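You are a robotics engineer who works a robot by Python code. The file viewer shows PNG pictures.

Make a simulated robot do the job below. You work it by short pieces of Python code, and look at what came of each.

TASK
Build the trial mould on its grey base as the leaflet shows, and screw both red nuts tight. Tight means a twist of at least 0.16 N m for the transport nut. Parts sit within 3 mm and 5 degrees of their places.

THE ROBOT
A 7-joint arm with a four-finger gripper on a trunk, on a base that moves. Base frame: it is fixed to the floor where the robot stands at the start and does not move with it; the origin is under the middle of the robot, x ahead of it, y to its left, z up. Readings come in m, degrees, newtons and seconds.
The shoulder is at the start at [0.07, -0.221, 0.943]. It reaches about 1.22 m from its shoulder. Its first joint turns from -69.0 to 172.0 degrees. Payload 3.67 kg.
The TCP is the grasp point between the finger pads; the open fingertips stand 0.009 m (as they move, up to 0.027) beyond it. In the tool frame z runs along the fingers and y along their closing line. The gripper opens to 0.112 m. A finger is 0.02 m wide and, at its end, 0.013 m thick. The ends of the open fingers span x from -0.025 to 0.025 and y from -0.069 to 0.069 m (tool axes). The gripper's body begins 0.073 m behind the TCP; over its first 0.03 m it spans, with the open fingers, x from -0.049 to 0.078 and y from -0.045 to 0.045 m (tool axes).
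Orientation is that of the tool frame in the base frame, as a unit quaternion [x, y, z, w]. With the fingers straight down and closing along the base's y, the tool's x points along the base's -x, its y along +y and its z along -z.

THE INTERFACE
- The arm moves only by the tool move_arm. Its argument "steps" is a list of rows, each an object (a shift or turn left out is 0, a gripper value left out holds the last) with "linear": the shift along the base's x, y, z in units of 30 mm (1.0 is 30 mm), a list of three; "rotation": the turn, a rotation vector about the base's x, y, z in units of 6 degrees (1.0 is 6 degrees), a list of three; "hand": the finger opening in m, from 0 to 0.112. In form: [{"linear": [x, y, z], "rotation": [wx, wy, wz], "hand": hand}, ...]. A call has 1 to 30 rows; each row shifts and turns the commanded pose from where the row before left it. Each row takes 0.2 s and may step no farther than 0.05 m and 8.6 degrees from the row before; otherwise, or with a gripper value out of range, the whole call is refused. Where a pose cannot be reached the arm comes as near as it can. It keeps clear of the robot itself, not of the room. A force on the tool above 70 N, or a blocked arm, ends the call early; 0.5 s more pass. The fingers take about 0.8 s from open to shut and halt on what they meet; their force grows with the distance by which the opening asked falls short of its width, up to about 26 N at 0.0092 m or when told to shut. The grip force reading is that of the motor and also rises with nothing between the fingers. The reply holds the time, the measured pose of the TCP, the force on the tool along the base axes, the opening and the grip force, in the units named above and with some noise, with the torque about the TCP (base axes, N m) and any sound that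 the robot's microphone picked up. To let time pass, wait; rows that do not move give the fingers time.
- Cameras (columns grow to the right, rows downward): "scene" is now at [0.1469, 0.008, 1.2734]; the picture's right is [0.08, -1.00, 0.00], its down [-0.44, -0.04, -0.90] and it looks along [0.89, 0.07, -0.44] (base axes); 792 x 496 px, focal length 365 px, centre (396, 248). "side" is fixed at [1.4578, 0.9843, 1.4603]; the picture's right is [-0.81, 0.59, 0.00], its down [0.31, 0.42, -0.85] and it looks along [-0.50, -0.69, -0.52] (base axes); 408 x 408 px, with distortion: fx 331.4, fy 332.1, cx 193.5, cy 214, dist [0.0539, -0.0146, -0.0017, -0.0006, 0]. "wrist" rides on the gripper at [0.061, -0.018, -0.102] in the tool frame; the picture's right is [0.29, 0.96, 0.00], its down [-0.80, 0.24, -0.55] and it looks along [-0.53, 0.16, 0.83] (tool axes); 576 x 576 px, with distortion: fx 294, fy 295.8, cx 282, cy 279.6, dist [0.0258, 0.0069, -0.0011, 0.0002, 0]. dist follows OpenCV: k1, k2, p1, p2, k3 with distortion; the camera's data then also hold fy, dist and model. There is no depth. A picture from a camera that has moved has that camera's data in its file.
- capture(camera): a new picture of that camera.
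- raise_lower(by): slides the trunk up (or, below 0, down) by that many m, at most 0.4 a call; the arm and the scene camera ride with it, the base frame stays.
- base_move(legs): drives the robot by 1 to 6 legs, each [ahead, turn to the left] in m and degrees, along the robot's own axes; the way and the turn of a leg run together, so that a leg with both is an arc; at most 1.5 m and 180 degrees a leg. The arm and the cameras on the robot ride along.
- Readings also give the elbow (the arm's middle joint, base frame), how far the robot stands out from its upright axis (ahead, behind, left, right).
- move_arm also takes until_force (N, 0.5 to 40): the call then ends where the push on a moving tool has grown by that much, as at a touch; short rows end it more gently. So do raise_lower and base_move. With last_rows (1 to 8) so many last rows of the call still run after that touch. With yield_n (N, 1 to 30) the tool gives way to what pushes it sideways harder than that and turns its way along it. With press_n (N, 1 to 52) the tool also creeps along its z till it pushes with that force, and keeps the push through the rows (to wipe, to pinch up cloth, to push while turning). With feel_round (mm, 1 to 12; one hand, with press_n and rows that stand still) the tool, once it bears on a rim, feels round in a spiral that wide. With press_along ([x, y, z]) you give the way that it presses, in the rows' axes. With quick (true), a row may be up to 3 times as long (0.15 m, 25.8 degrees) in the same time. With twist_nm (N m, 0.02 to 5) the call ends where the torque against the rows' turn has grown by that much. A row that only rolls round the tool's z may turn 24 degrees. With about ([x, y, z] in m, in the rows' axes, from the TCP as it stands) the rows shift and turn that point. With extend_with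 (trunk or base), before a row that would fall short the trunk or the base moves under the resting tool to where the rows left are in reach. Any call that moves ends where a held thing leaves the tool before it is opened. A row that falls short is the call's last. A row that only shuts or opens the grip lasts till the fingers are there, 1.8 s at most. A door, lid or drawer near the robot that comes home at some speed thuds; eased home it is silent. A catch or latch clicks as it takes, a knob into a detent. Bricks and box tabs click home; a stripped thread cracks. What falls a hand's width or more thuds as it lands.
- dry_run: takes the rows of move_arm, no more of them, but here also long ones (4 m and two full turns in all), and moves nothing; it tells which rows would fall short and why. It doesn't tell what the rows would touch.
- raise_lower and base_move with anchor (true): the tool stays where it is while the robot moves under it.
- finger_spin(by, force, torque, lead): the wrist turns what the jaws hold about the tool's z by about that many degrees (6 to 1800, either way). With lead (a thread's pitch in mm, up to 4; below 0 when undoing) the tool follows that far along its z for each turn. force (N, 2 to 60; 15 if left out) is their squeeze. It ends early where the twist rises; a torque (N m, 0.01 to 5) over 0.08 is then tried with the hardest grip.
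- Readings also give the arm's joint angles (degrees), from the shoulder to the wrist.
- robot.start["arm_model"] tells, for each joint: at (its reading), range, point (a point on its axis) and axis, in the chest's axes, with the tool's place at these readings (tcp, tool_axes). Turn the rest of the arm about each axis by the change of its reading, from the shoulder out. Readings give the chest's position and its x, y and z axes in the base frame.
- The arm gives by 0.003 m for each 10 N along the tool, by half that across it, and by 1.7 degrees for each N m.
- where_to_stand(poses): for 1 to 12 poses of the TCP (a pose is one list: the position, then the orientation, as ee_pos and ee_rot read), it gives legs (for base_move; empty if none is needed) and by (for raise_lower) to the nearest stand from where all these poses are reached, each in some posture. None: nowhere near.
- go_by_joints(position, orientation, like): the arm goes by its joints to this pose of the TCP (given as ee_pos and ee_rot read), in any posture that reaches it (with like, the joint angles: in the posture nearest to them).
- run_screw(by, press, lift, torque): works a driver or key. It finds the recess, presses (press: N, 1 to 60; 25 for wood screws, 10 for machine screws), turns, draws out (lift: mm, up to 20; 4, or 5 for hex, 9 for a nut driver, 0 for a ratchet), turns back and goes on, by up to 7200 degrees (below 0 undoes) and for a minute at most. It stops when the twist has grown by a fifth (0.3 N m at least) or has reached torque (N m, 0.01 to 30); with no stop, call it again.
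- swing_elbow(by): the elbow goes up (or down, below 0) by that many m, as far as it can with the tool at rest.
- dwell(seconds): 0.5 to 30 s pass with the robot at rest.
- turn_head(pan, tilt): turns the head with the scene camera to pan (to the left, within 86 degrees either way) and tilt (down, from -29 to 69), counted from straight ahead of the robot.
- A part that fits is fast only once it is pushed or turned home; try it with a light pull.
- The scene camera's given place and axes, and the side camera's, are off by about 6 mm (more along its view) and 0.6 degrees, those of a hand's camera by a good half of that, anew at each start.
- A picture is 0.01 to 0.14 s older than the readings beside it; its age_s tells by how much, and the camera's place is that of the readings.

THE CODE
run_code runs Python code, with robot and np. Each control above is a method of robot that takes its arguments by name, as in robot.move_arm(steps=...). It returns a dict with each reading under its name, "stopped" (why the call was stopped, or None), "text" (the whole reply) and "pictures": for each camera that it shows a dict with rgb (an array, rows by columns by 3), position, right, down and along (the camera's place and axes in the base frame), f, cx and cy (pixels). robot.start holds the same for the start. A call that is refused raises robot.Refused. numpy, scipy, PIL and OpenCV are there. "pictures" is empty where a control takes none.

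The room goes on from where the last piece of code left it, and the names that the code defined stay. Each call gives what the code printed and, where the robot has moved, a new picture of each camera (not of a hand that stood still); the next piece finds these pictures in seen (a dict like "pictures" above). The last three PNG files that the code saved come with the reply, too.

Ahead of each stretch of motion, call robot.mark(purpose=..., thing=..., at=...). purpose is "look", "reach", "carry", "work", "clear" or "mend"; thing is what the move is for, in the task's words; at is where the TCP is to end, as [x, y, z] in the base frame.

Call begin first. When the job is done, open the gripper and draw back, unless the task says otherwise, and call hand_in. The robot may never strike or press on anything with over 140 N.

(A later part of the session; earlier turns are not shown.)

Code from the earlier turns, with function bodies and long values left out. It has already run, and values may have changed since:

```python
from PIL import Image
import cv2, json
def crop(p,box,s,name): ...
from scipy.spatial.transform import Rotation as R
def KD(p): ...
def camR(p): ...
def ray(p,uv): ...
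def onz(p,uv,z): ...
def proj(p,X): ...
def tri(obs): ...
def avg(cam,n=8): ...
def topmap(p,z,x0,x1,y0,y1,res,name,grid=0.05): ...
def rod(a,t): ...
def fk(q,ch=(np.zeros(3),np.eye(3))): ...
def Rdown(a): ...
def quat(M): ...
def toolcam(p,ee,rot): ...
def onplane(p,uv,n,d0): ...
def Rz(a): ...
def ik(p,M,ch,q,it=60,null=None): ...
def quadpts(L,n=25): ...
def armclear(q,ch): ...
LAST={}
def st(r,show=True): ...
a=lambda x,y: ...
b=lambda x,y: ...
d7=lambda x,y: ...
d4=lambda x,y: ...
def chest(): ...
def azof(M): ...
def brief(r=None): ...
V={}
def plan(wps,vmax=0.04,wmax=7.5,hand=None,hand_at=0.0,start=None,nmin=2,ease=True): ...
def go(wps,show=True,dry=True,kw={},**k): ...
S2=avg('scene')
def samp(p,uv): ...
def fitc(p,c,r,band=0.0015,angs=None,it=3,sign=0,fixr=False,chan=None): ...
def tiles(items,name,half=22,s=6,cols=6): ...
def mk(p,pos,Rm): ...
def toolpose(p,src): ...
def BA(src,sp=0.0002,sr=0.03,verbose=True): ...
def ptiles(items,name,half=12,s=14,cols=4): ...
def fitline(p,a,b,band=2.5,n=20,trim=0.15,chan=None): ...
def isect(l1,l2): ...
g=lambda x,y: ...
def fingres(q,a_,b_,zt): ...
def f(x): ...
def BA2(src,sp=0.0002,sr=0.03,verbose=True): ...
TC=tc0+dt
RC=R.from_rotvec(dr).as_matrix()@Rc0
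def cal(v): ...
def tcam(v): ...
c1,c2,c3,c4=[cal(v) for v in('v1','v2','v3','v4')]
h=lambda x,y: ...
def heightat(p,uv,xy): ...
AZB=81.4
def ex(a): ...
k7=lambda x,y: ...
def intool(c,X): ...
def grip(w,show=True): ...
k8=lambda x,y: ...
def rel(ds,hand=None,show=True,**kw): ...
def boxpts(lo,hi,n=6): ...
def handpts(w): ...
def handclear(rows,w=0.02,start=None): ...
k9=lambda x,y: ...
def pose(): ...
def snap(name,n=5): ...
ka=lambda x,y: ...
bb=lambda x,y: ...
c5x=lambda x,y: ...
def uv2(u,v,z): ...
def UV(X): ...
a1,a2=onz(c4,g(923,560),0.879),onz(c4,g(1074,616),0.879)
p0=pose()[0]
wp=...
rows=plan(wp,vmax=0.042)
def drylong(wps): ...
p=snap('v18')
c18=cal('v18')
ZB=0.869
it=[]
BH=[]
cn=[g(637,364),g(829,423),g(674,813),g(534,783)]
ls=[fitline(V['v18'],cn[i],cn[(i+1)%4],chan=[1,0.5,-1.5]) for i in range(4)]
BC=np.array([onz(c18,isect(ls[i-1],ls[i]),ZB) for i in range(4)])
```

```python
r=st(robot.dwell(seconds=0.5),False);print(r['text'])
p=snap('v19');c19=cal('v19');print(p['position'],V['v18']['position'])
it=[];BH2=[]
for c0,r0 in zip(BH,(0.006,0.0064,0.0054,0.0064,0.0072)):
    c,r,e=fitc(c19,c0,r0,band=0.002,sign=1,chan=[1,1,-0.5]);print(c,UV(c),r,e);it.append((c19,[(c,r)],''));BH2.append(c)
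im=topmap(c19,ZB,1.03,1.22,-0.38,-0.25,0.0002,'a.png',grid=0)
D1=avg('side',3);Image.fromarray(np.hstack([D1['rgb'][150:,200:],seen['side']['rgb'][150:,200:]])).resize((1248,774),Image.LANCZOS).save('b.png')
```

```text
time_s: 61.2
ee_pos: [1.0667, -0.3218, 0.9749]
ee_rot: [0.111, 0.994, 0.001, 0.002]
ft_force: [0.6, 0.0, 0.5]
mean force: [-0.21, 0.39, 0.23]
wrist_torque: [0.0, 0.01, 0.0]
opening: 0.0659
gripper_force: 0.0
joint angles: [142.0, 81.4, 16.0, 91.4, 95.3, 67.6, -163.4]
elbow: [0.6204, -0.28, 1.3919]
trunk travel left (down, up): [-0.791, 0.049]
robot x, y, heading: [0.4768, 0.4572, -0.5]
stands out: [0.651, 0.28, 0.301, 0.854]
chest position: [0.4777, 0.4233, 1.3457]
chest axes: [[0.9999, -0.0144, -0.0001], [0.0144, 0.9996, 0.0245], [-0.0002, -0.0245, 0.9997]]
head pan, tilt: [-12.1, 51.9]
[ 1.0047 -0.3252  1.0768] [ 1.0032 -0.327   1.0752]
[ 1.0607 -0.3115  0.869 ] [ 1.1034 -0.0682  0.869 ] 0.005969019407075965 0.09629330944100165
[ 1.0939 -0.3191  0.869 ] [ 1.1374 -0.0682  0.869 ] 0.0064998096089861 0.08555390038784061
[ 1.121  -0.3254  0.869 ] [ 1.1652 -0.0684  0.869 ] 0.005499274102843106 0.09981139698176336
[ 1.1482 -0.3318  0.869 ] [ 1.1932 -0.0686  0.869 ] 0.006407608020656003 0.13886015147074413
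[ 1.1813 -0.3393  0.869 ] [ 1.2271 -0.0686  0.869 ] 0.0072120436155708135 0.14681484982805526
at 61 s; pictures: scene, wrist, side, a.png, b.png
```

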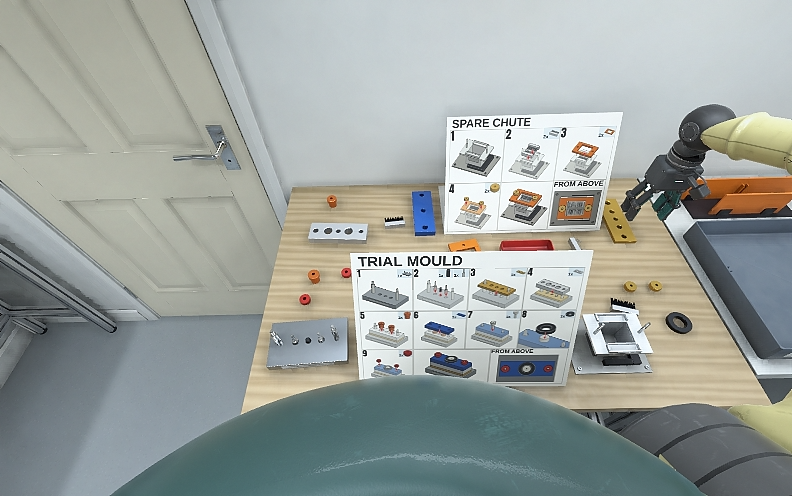

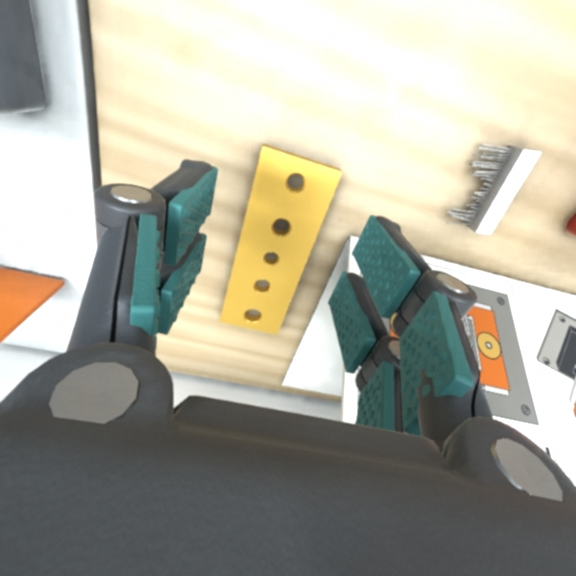

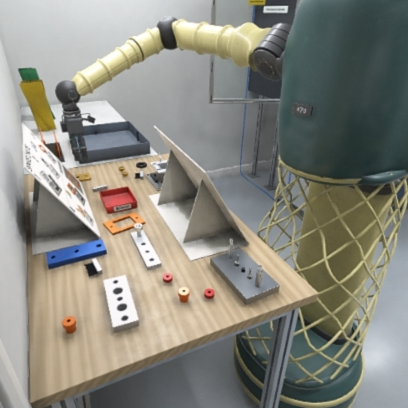

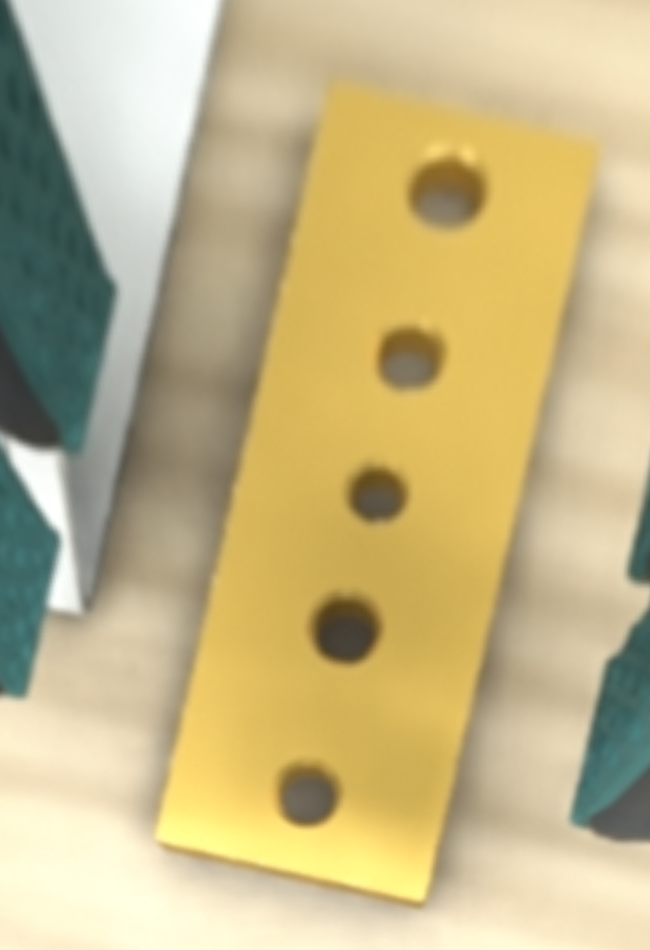

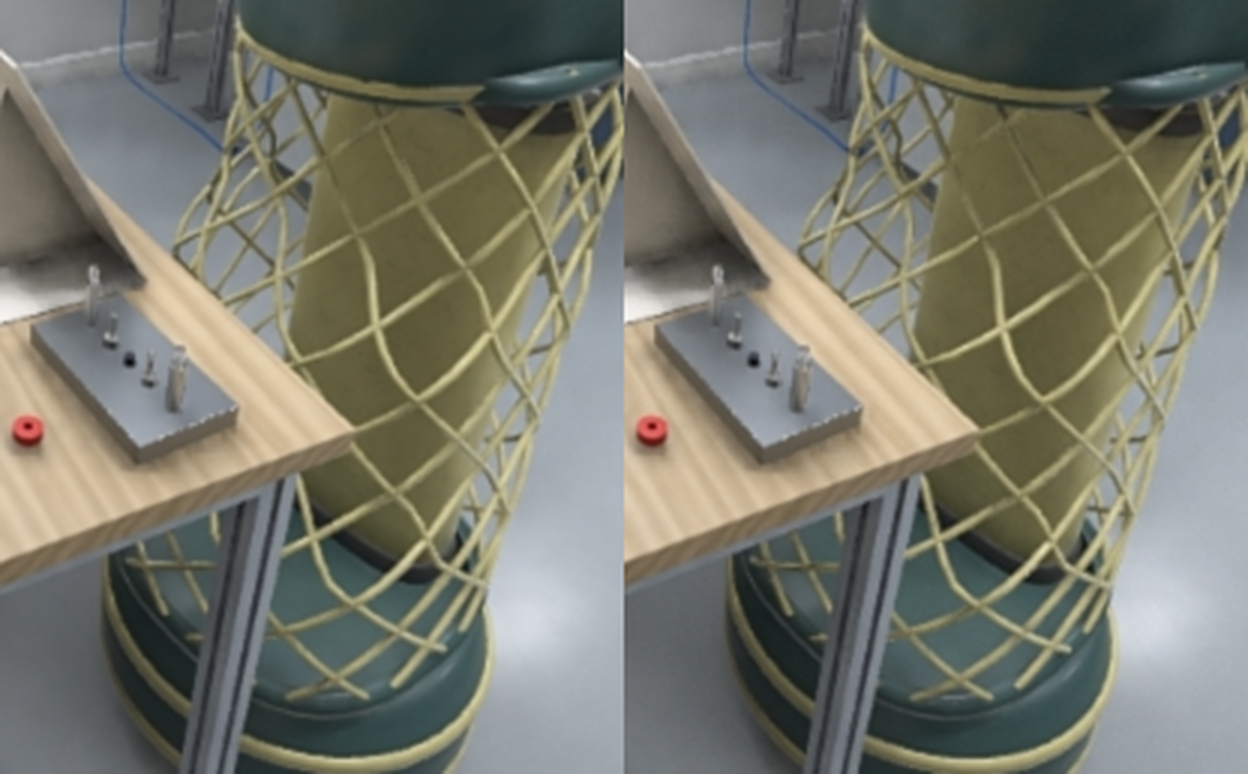

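```python
def lean(): 
    z=np.array(LAST['chest axes'][2]);return np.degrees(z[:2]).round(2)
print(seen['scene']['position'],seen['scene']['right'])
r=st(robot.dwell(seconds=0.5),False);brief();print(lean(),LAST['chest position'])
```

```text
[0.605  0.3972 1.6353] [-0.2229 -0.9745 -0.0239]
t 61.7 p [ 1.0666 -0.3207  0.9754] az 167.13 z [ 0.0019  0.0015 -1.    ] F [0.4, 0.1, 0.5] T [0.0, 0.02, -0.02] open 0.0659 gf 0.1 
   q [141.8, 81.4, 16.0, 91.2, 95.5, 67.5, -163.6] clr 0.208 chestz 1.3457 stopped: None {'mean force': [0.08, 0.47, 0.09]}
[-0.01 -1.28] [0.4783, 0.4244, 1.3457]
at 62 s; pictures: scene, wrist, side
```

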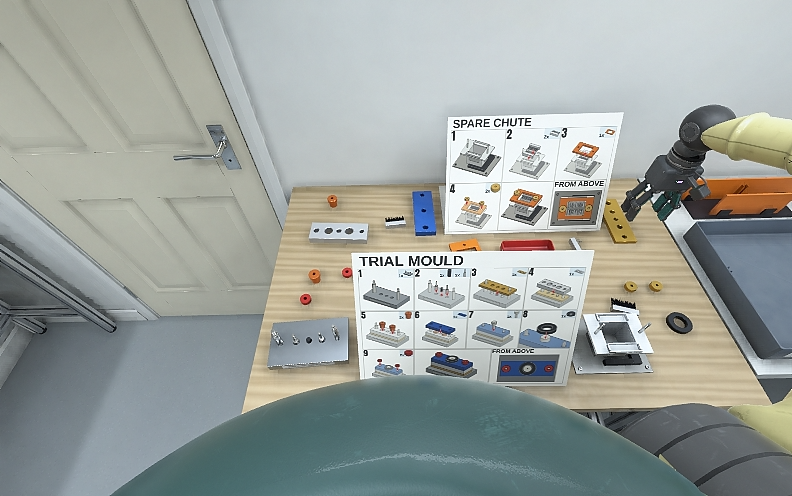

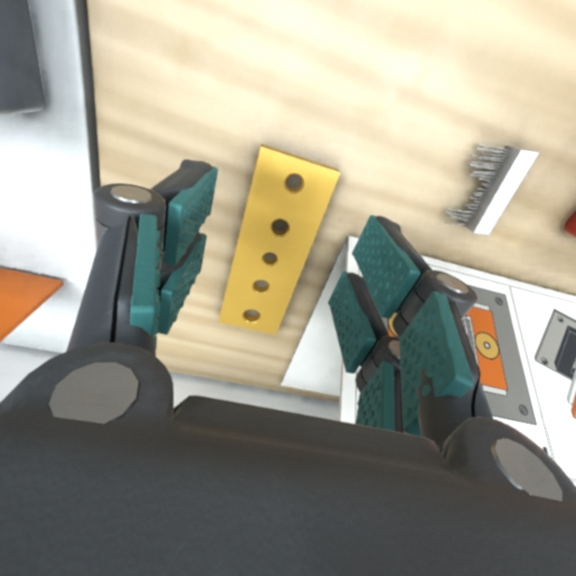

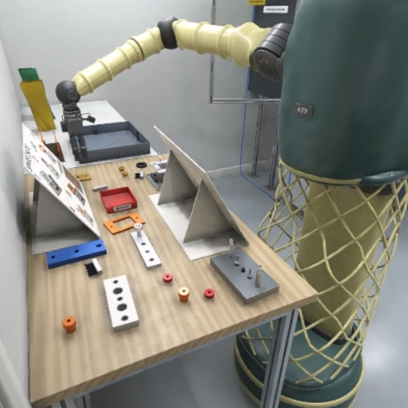

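```python
tb=uv2(1.1655,-0.073,0.903)
go([(uv2(1.14,-0.076,0.945),167),(tb,167)],vmax=0.02,hand=0.063)
print(lean())
p=snap('v20');c20=cal('v20');crop(p,(0,0,576,440),2.4,'a.png')
it=[];BH3=[]
for c0,r0 in zip(BH2,(0.006,0.0064,0.0054,0.0064,0.0072)):
    c,r,e=fitc(c20,c0,r0,band=0.002,sign=1,chan=[1,1,-0.5],it=4);print(UV(c),intool(c20,c),r,e);it.append((c20,[(c,r)],''));BH3.append(c)
tiles(it,'b.png',half=28,s=5)
```

```text
t 63.9 p [ 1.1196 -0.3286  0.9034] az 167.13 z [-0.0056  0.0041 -1.    ] F [-0.5, -0.3, 0.6] T [0.0, 0.0, -0.01] open 0.0628 gf 0.0 
   q [115.6, 70.8, 27.8, 78.4, 107.8, 55.8, -170.3] clr 0.129 chestz 1.3453 stopped: None {"joints allow a turn about the tool's z of": [360.0, 0.0]}
   err [-0.7573  1.7457  0.6   ]
[ 0.01 -0.75]
[ 1.1033 -0.0683  0.869 ] [0.0611 0.0035 0.0348] 0.005997303520749584 0.1719469686000893
[ 1.1377 -0.0697  0.869 ] [0.0266 0.002  0.0345] 0.006645049924732076 0.18844384868309752
[ 1.165 -0.069  0.869] [-0.0006  0.0028  0.0344] 0.00518780316553188 0.1332349019174927
[ 1.1937 -0.069   0.869 ] [-0.0293  0.0027  0.0342] 0.0066979482323020045 0.18242510087584135
[ 1.2271 -0.0686  0.869 ] [-0.0628  0.0032  0.034 ] 0.006553468424221982 0.03188357507019697
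at 64 s; pictures: scene, wrist, side, a.png, b.png
```

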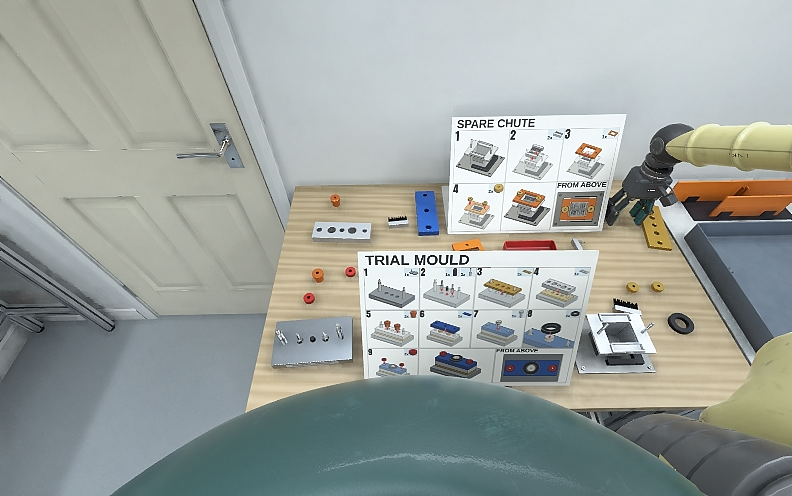

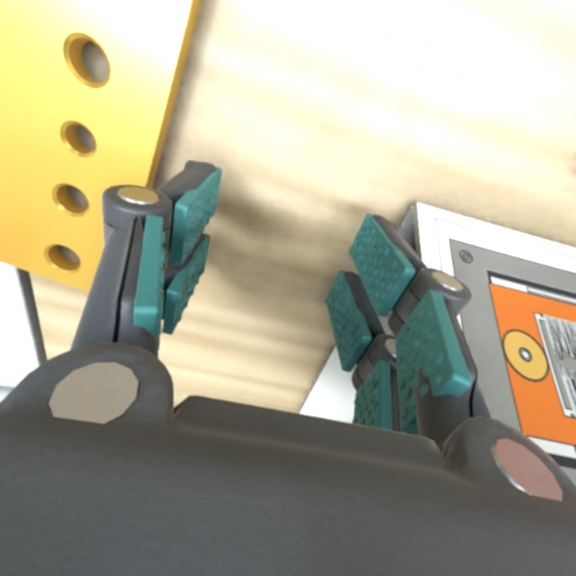

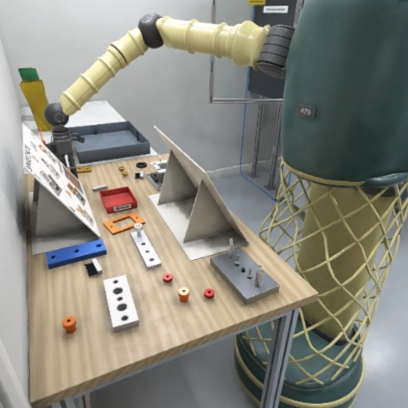

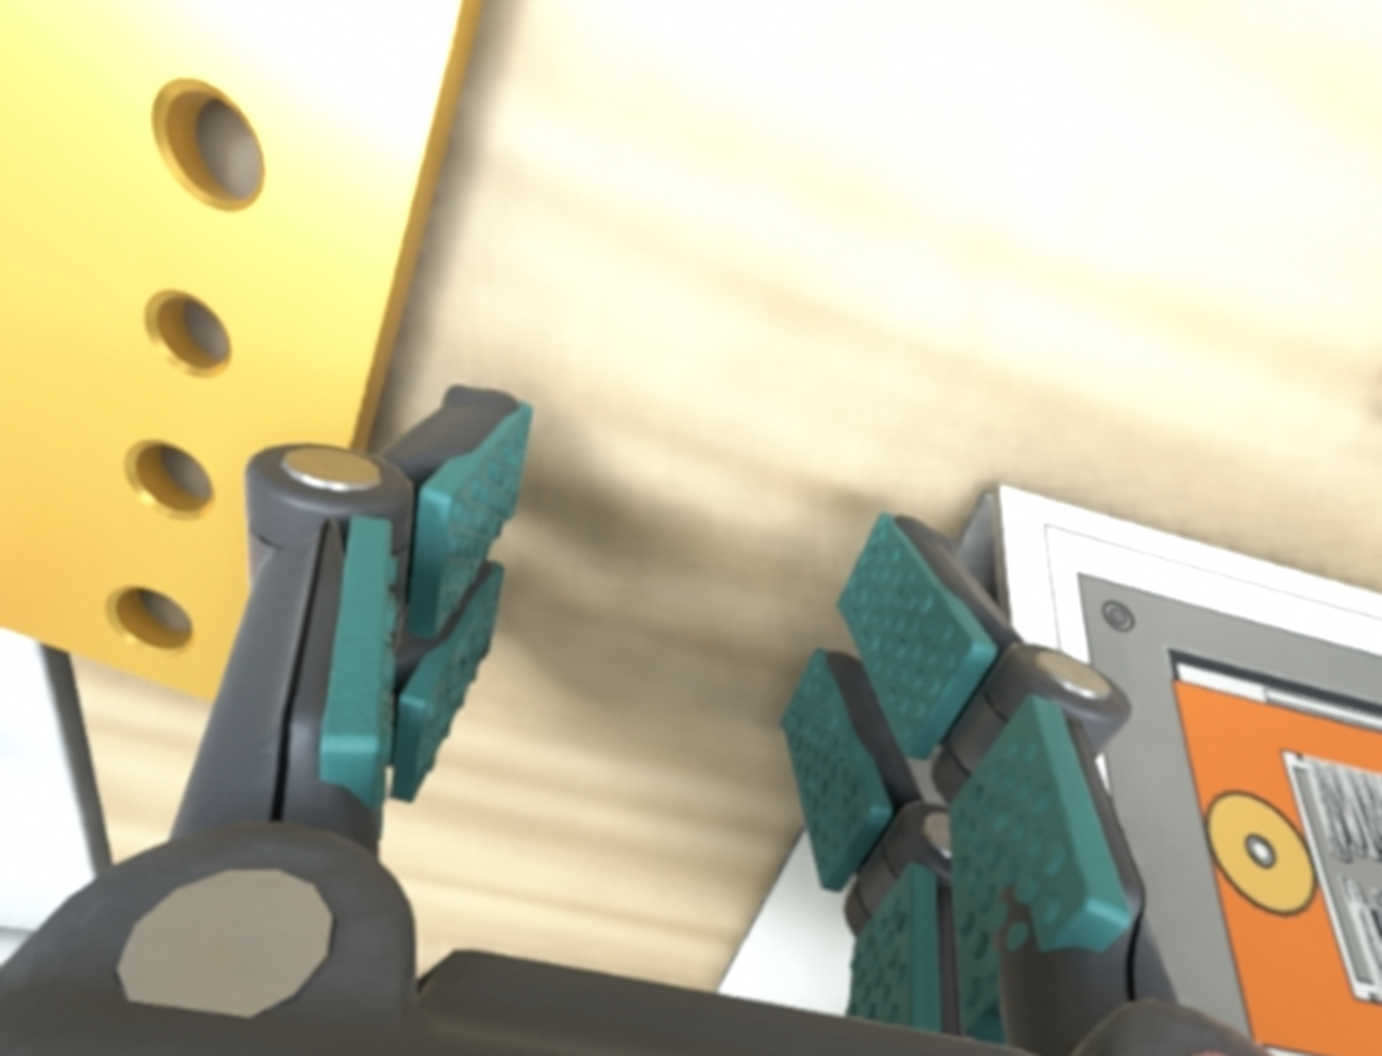

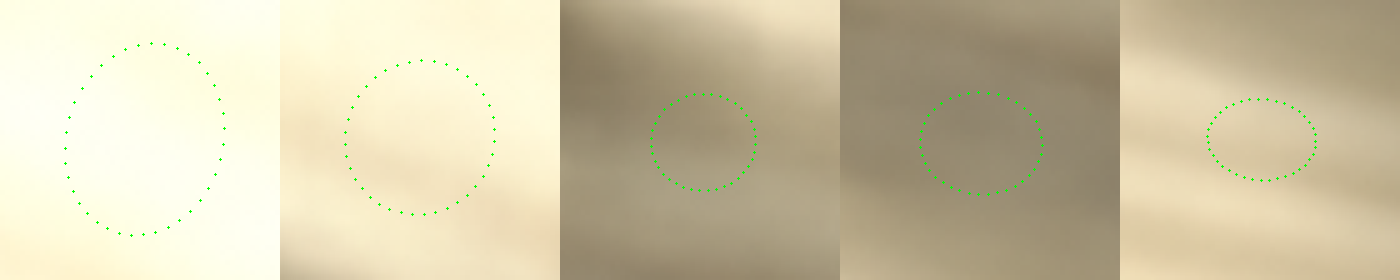

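```python
p=snap('v21');c21=cal('v21');print(p['position'],V['v20']['position'],LAST['text'])
it=[];BH3=[]
for uv,r0 in zip([(208,145),(188,333),(169,479),(150,620)],(0.0075,0.0065,0.0075,0.008)):
    c,r,e=fitc(c20,onz(c20,g(*uv),0.8695),r0,band=0.0012,sign=1,chan=[1,1,0],it=4);print(UV(c),intool(c20,c),r,e);it.append((c20,[(c,r)],''));BH3.append(c)
print(np.linalg.norm(np.diff(BH3,axis=0),axis=1));d=BH3[0]-BH3[-1];print(np.degrees(np.arctan2(d[1],d[0])))
tiles(it,'b.png',half=34,s=5)
S3=avg('scene',4);crop(S3,(570,130,730,300),7,'a.png')
topmap(c21,0.8695,1.02,1.24,-0.50,-0.24,0.00025,'c.png',grid=0.02)
print('table edge',UV(onz(c20,g(68,652),0.8595)),UV(onz(c20,g(110,860),0.8595)))
```

```text
[ 1.0567 -0.3314  1.0061] [ 1.0567 -0.3314  1.0061] time_s: 63.9
ee_pos: [1.1195, -0.3282, 0.9036]
ee_rot: [0.112, 0.994, 0.002, -0.003]
ft_force: [-0.5, -0.3, 0.6]
wrist_torque: [0.0, 0.0, -0.01]
opening: 0.0628
gripper_force: 0.0
joint angles: [115.6, 70.8, 27.8, 78.4, 107.8, 55.8, -170.3]
elbow: [0.7201, -0.2524, 1.3964]
joints allow a turn about the tool's z of: [360.0, 0.0]
trunk travel left (down, up): [-0.791, 0.049]
robot x, y, heading: [0.4768, 0.4573, -0.5]
stands out: [0.708, 0.28, 0.3, 0.836]
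chest position: [0.4795, 0.4379, 1.3453]
chest axes: [[0.9999, -0.0145, -0.0002], [0.0145, 0.9998, 0.0131], [0.0001, -0.0131, 0.9999]]
head pan, tilt: [-12.1, 51.9]
[ 1.1204 -0.1565  0.8695] [ 0.0439 -0.0847  0.0339] 0.007533432310606456 0.03285514981050063
[ 1.148  -0.162   0.8695] [ 0.0163 -0.0902  0.0337] 0.006570352701099003 0.02364718447552547
[ 1.1756 -0.1675  0.8695] [-0.0113 -0.0957  0.0335] 0.007550821213123604 0.04797383993321847
[ 1.2092 -0.1741  0.8695] [-0.0449 -0.1023  0.0333] 0.008471725658079006 0.05824428799743042
[0.0282 0.0281 0.0343]
155.9712184457956
table edge [ 1.2307 -0.1991  0.8595] [ 1.3033 -0.199   0.8595]
at 64 s; pictures: b.png, a.png, c.png
```

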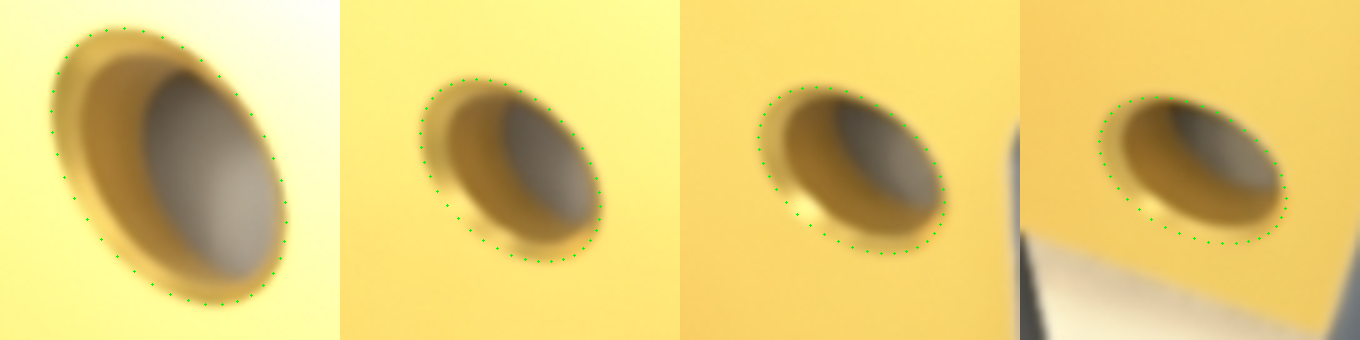

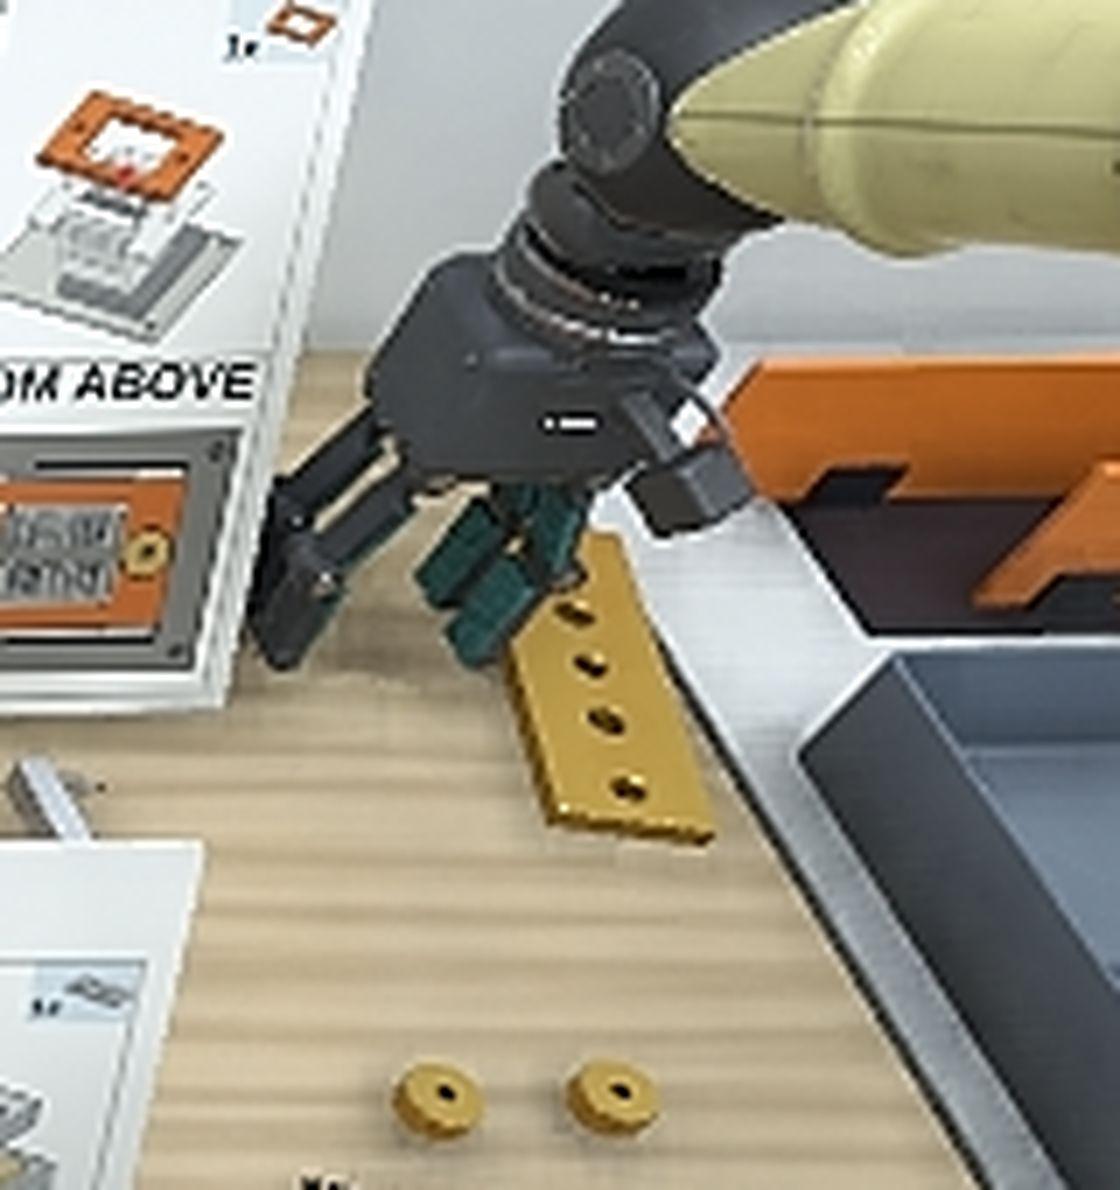

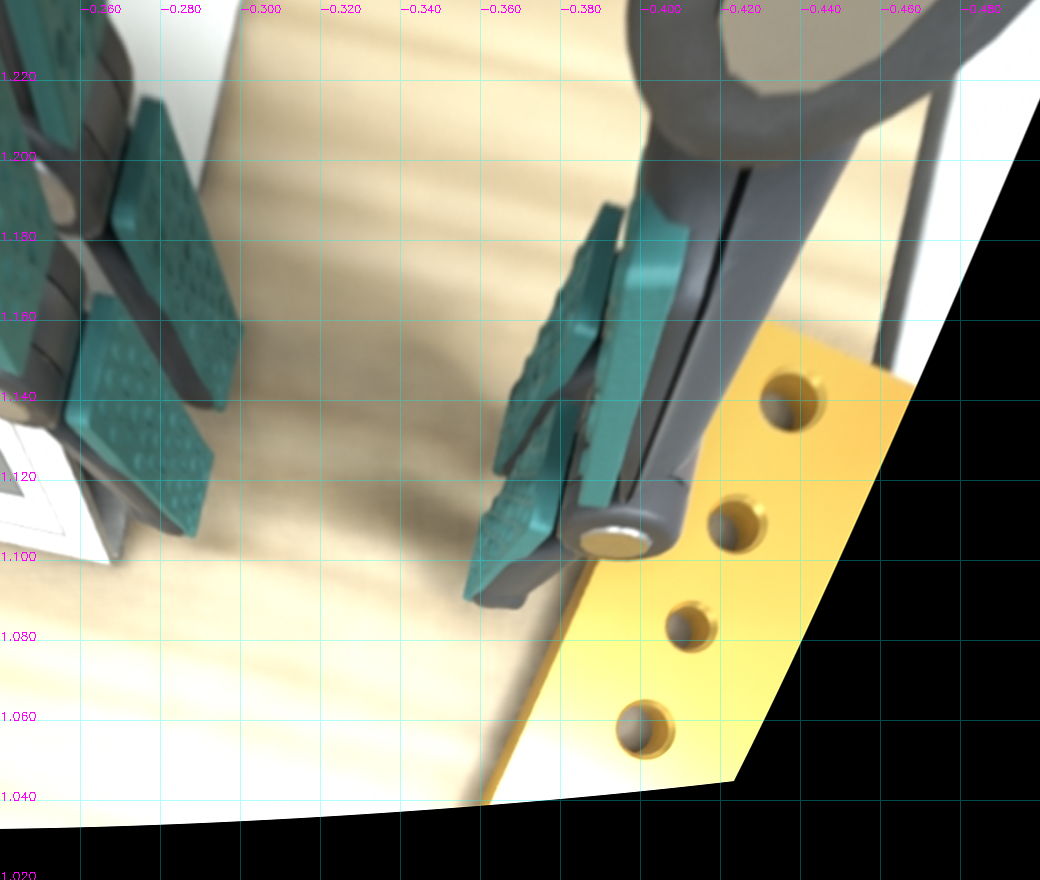

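```python
PB=BH3[1].copy()
robot.mark(purpose='reach',thing='brass plate',at=[PB[0],PB[1],0.886])
print('white edge',UV(onz(c18,g(215,2),0.8595)),UV(onz(c18,g(188,2),0.8595)),UV(onz(S3,(570+985/7,130+1185/7),0.866)),UV(onz(S3,(570+970/7,130+1185/7),0.866)))
go([(uv2(1.155,-0.11,0.925),162)],vmax=0.012,hand=0.075,hand_at=0.5)
print(lean(),LAST['elbow'],LAST['chest position'])
```

```text
white edge [ 1.0484 -0.2     0.8595] [ 1.0502 -0.2054  0.8595] [ 0.9341 -0.1981  0.866 ] [ 0.9341 -0.1931  0.866 ]
t 66.1 p [ 1.1015 -0.3635  0.9257] az 162.00 z [ 0.0047 -0.0094 -0.9999] F [-0.1, 0.1, -0.3] T [0.0, 0.02, -0.05] open 0.0745 gf 0.1 
   q [121.6, 74.7, 26.4, 79.7, 103.5, 59.3, -165.6] clr 0.167 chestz 1.3464 stopped: None {"joints allow a turn about the tool's z of": [360.0, 0.0]}
   err [-0.1042  1.1927 -0.2   ]
[-0.01 -1.27] [0.683, -0.2673, 1.3975] [0.4785, 0.4248, 1.3464]
at 66 s; pictures: scene, wrist, side
```

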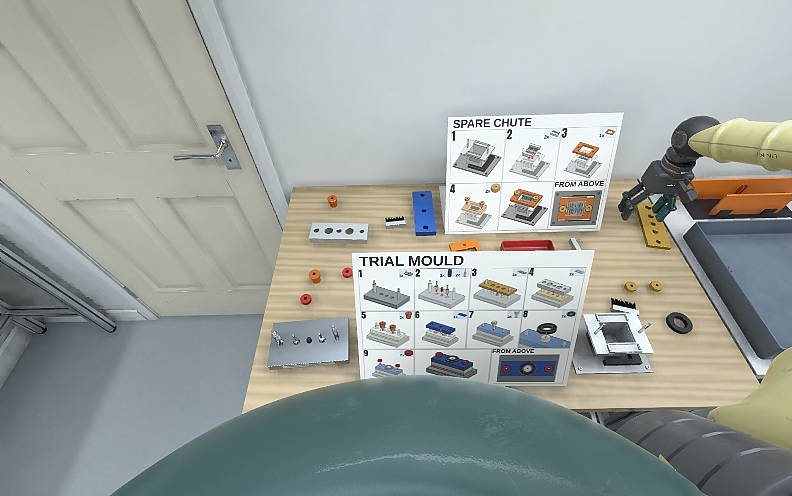

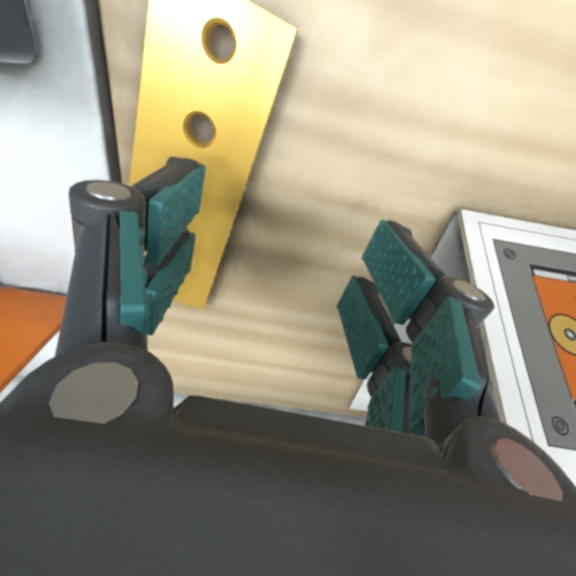

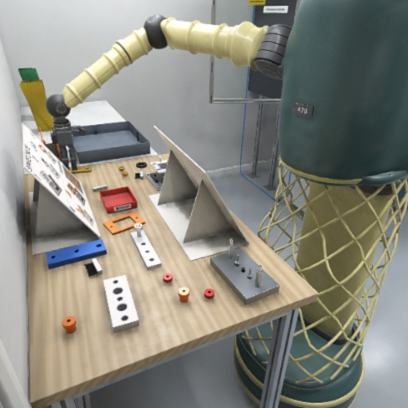

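```python
go([(np.r_[PB[:2],0.912],156)],vmax=0.014)
print(lean(),LAST['elbow'],LAST['chest position'])
p=snap('v22');c22=cal('v22')
def plateholes(c,ctr,az,z,offs,rs,name=None,chan=[1,1,0],band=0.002,sign=1):
    out=[];it=[]
    for o,r0 in zip(offs,rs):
        cc,r,e=fitc(c,np.r_[ctr[:2],z]+o*ex(az),r0,band=band,sign=sign,chan=chan,it=4);out.append(cc);it.append((c,[(cc,r)],'%.0f'%(o*1e3)))
        print(cc,'tool',intool(c,cc) if 't' in c else '','r %.2f e %.2f'%(r*1e3,e))
    out=np.array(out);d=out[0]-out[-1];print('len %.2f az %.2f'%(np.linalg.norm(d)*1e3,np.degrees(np.arctan2(d[1],d[0]))),'mid',(out[0]+out[-1])/2)
    if name: tiles(it,name,half=28,s=5,cols=5)
    return out
OFF=[0.062,0.028,0,-0.028,-0.062]
H=plateholes(c22,PB,156,0.870,OFF,[0.0065,0.0075,0.0065,0.0075,0.0085],'a.png')
```

```text
t 67.7 p [ 1.0832 -0.4129  0.9105] az 155.94 z [-0.0033  0.0069 -1.    ] F [0.4, 0.5, 1.2] T [-0.01, -0.03, 0.05] open 0.0745 gf 0.1 
   q [119.0, 75.6, 27.0, 74.0, 107.2, 59.2, -166.7] clr 0.201 chestz 1.3462 stopped: None {"joints allow a turn about the tool's z of": [360.0, 0.0]}
   err [-0.7345  0.499  -1.7   ]
[-0.01 -1.44] [0.6824, -0.2683, 1.3877] [0.4781, 0.4214, 1.3462]
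[ 1.0263 -0.3869  0.87  ] tool [0.0623 0.0004 0.0409] r 6.78 e 0.03
[ 1.0573 -0.4006  0.87  ] tool [0.0284 0.0005 0.0407] r 7.54 e 0.02
[ 1.0831 -0.4122  0.87  ] tool [0.0001 0.0004 0.0405] r 6.38 e 0.05
[ 1.1086 -0.4233  0.87  ] tool [-0.0277  0.0006  0.0403] r 7.37 e 0.06
[ 1.1383 -0.4367  0.87  ] tool [-0.0603  0.0005  0.0402] r 7.14 e 0.06
len 122.60 az 156.00 mid [ 1.0823 -0.4118  0.87  ]
at 68 s; pictures: scene, wrist, side, a.png
```

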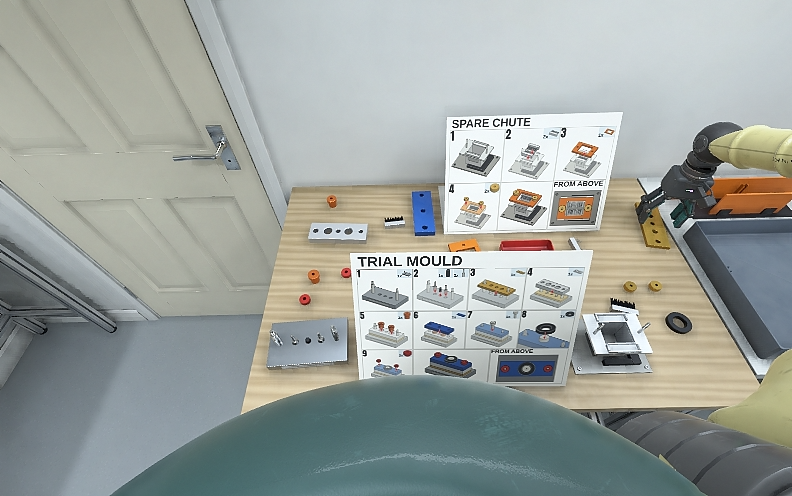

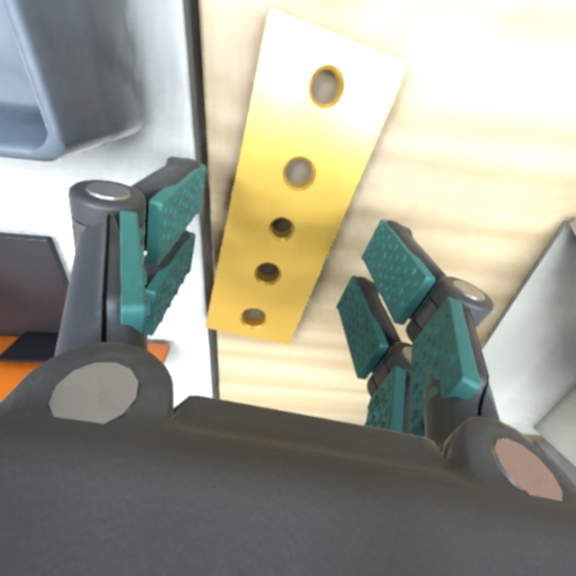

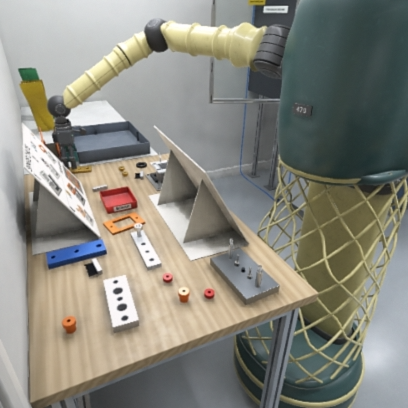

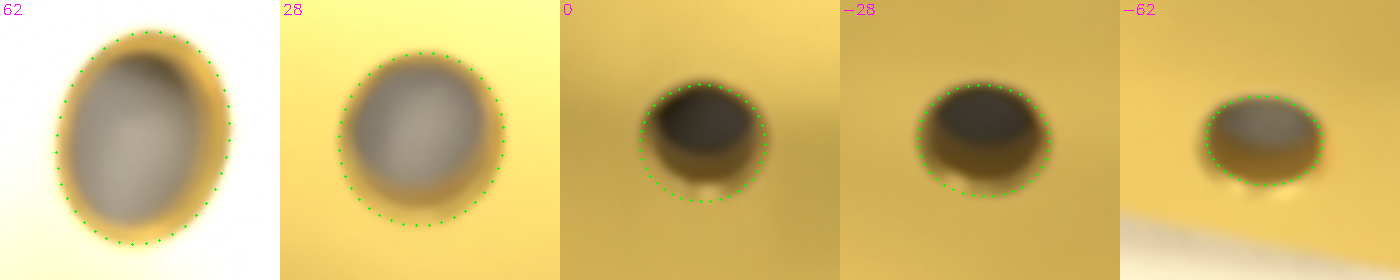

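```python
nrm=ex(156-90);top=onz(c20,g(461,2),0.870);print('thick',0.870-onplane(c20,g(484,2),nrm,top@nrm)[2],'half w',(top-PB)@nrm)
th=0.870-onplane(c20,g(484,2),nrm,top@nrm)[2]
dz=0.0405+min(th,0.010)-0.0247-0.0018;print(dz)
r=rel([[0,0,-0.005]]*3+[[0,0,-(dz-0.015)/2]]*2,hand=0.064,until_force=5)
if not r['stopped']:
    grip(0.0);print(lean())
    p=snap('v23',3);crop(p,(120,0,480,400),3,'a.png')
    if 0.050<LAST['opening']<0.057:
        robot.mark(purpose='carry',thing='brass plate',at=[0.9595,0.529,0.909])
        rel([[0,0,0.004],[0,0,0.008],[0,0.002,0.010],[0,0.003,0.008]]);print(lean())
        p=snap('v24');crop(p,(120,0,480,400),3,'b.png')
```

```text
thick 0.010896345195721246 half w 0.028030822200648148
0.024000000000000004
t 69.2 p [ 1.0831 -0.4128  0.8862] az 155.93 z [ 0.0007  0.0058 -1.    ] F [-0.1, 1.1, -0.6] T [-0.02, -0.04, 0.03] open 0.064 gf 0.2 
   q [114.7, 75.2, 29.3, 73.5, 107.3, 57.1, -166.6] clr 0.192 chestz 1.346 stopped: None {"joints allow a turn about the tool's z of": [360.0, 0.0]}
t 70.1 p [ 1.0831 -0.4123  0.8868] az 155.65 z [-0.0024  0.0051 -1.    ] F [-1.3, 1.2, 0.4] T [-0.07, -0.22, 0.0] open 0.056 gf 26.1 
   q [115.1, 75.2, 29.1, 73.8, 107.0, 57.3, -165.9] clr 0.192 chestz 1.3465 stopped: None {'mean force': [-0.1, 0.13, 0.0], "joints allow a turn about the tool's z of": [360.0, 0.0]}
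[ 0.   -1.68]
t 71.4 p [ 1.0854 -0.4089  0.9163] az 155.55 z [ 0.0012  0.0021 -1.    ] F [0.8, 0.0, -6.1] T [-0.03, 0.0, 0.01] open 0.056 gf 25.8 
   q [121.5, 77.6, 28.8, 78.0, 101.6, 61.8, -161.9] clr 0.199 chestz 1.3464 stopped: None {"joints allow a turn about the tool's z of": [360.0, 0.0]}
[ 0.   -2.27]
at 71 s; pictures: scene, wrist, side, a.png, b.png
```

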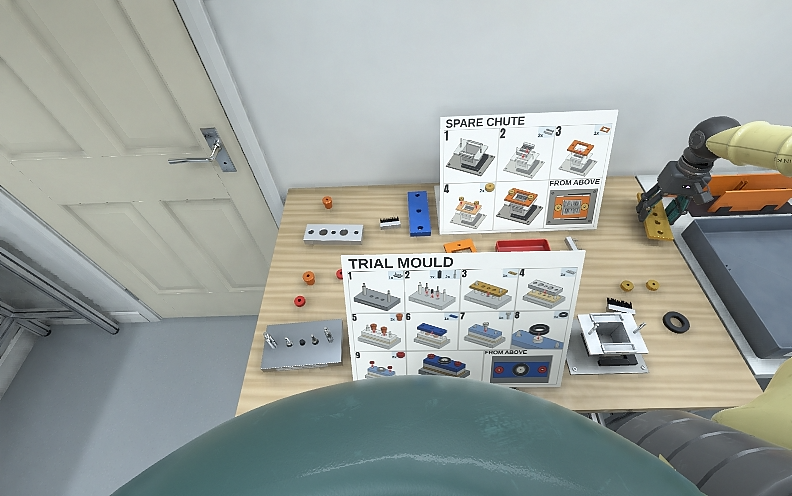

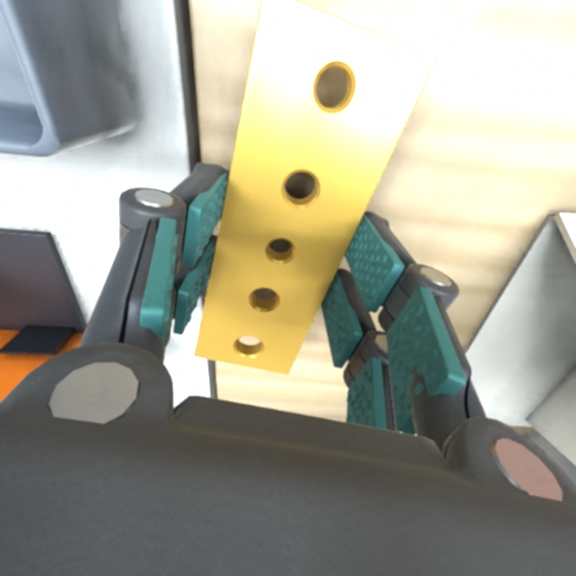

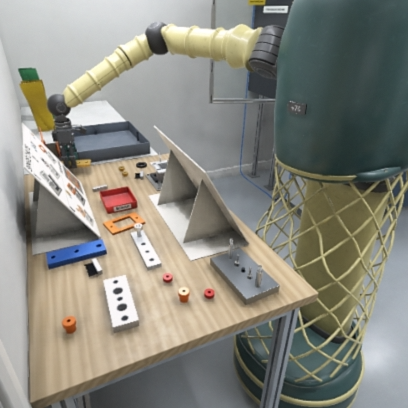

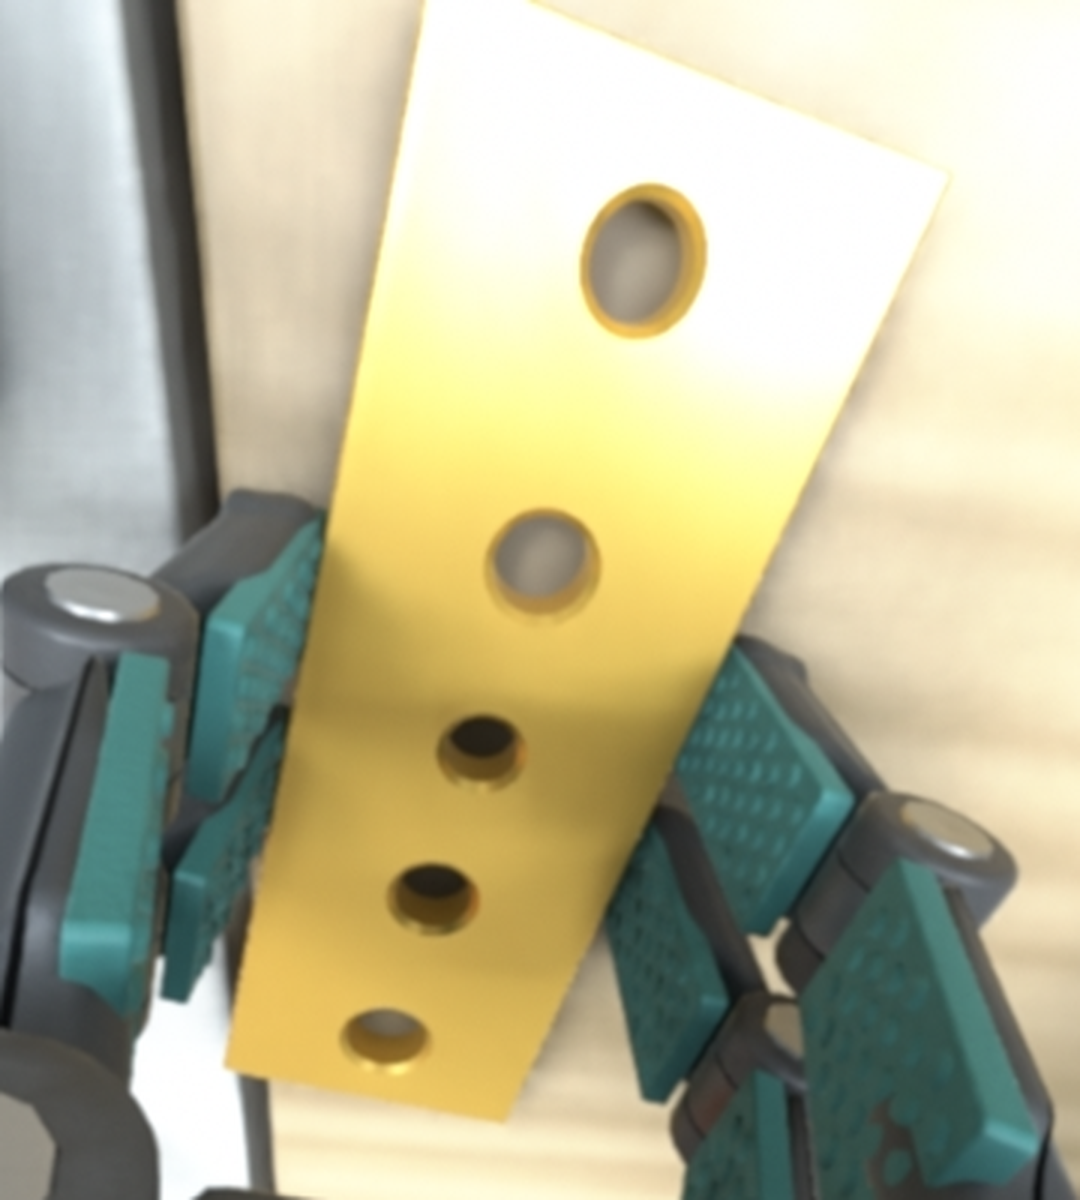

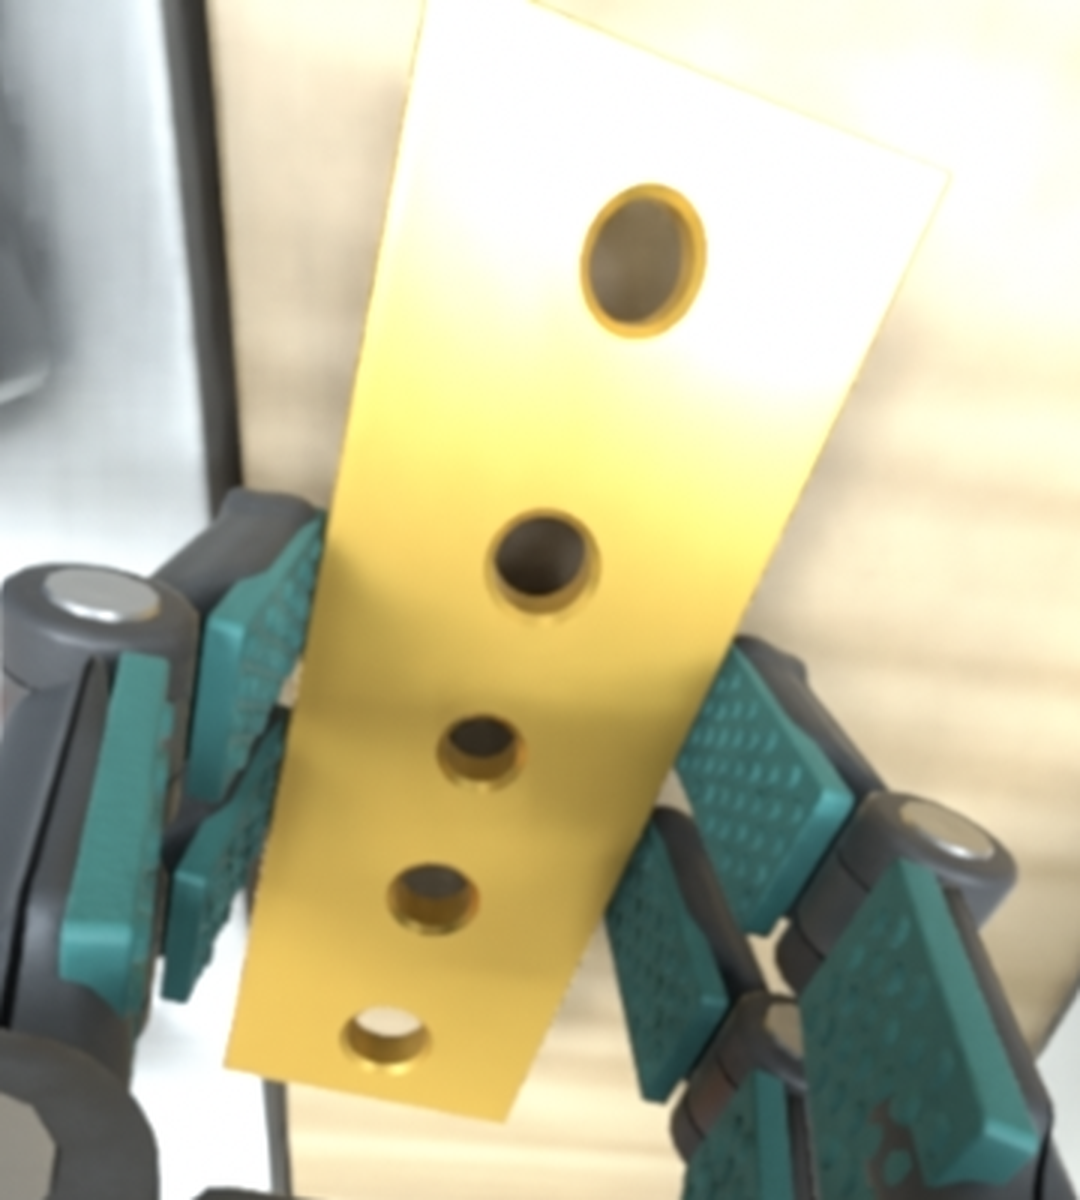

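```python
f1,f2=onz(c2,g(99,199),0.861),onz(c2,g(409,706),0.861);print(UV(f1),UV(f2),UV(onz(c3,g(439,691),0.861)),UV(onz(c4,g(287,350),0.861)))
ve=UV(f2)[1]
print([UV(onplane(c2,g(*uv),(0.222,0.975,0),ve)) for uv in[(28,418),(10,418)]])
def overlay(S,t,M,pts,box,s,name,off=(0,0,0)):
    im=np.array(Image.fromarray(S['rgb']).crop(box).resize(((box[2]-box[0])*s,(box[3]-box[1])*s),Image.BICUBIC))
    for u in (proj(S,t+np.array(off)+pts@M.T)-box[:2]+.5)*s-.5: cv2.circle(im,(int(u[0]),int(u[1])),2,(255,0,0),-1)
    Image.fromarray(im).save(name)
cp=TC+boxpts([-0.018,-0.018,-0.04],[0.018,0.018,0.0],2)@RC.T;print(cp)
tips=lambda w,z:np.array([[x,s*w/2,z] for x in(-.025,.025) for s in(-1,1)])
overlay(S2,c1['t'],c1['M'],np.vstack([cp,tips(0.112,0.009)]),(120,200,300,320),6,'a.png',(0.004,0,0.004))
overlay(S3,c21['t'],c21['M'],np.vstack([cp,tips(0.063,0.0235)]),(590,140,700,240),8,'b.png',(0.008,0,0.006))
```

```text
[0.7245 0.6105 0.861 ] [0.9181 0.6095 0.861 ] [0.9172 0.6107 0.861 ] [0.9168 0.6106 0.861 ]
[array([0.7698, 0.6095, 0.9341]), array([0.7687, 0.6095, 0.9386])]
[[ 0.0903 -0.0441 -0.1218]
 [ 0.069  -0.0379 -0.0885]
 [ 0.1006 -0.0096 -0.1217]
 [ 0.0793 -0.0034 -0.0884]
 [ 0.0616 -0.0355 -0.1418]
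 [ 0.0403 -0.0293 -0.1085]
 [ 0.0719 -0.001  -0.1416]
 [ 0.0506  0.0052 -0.1083]]
at 71 s; pictures: a.png, b.png
```

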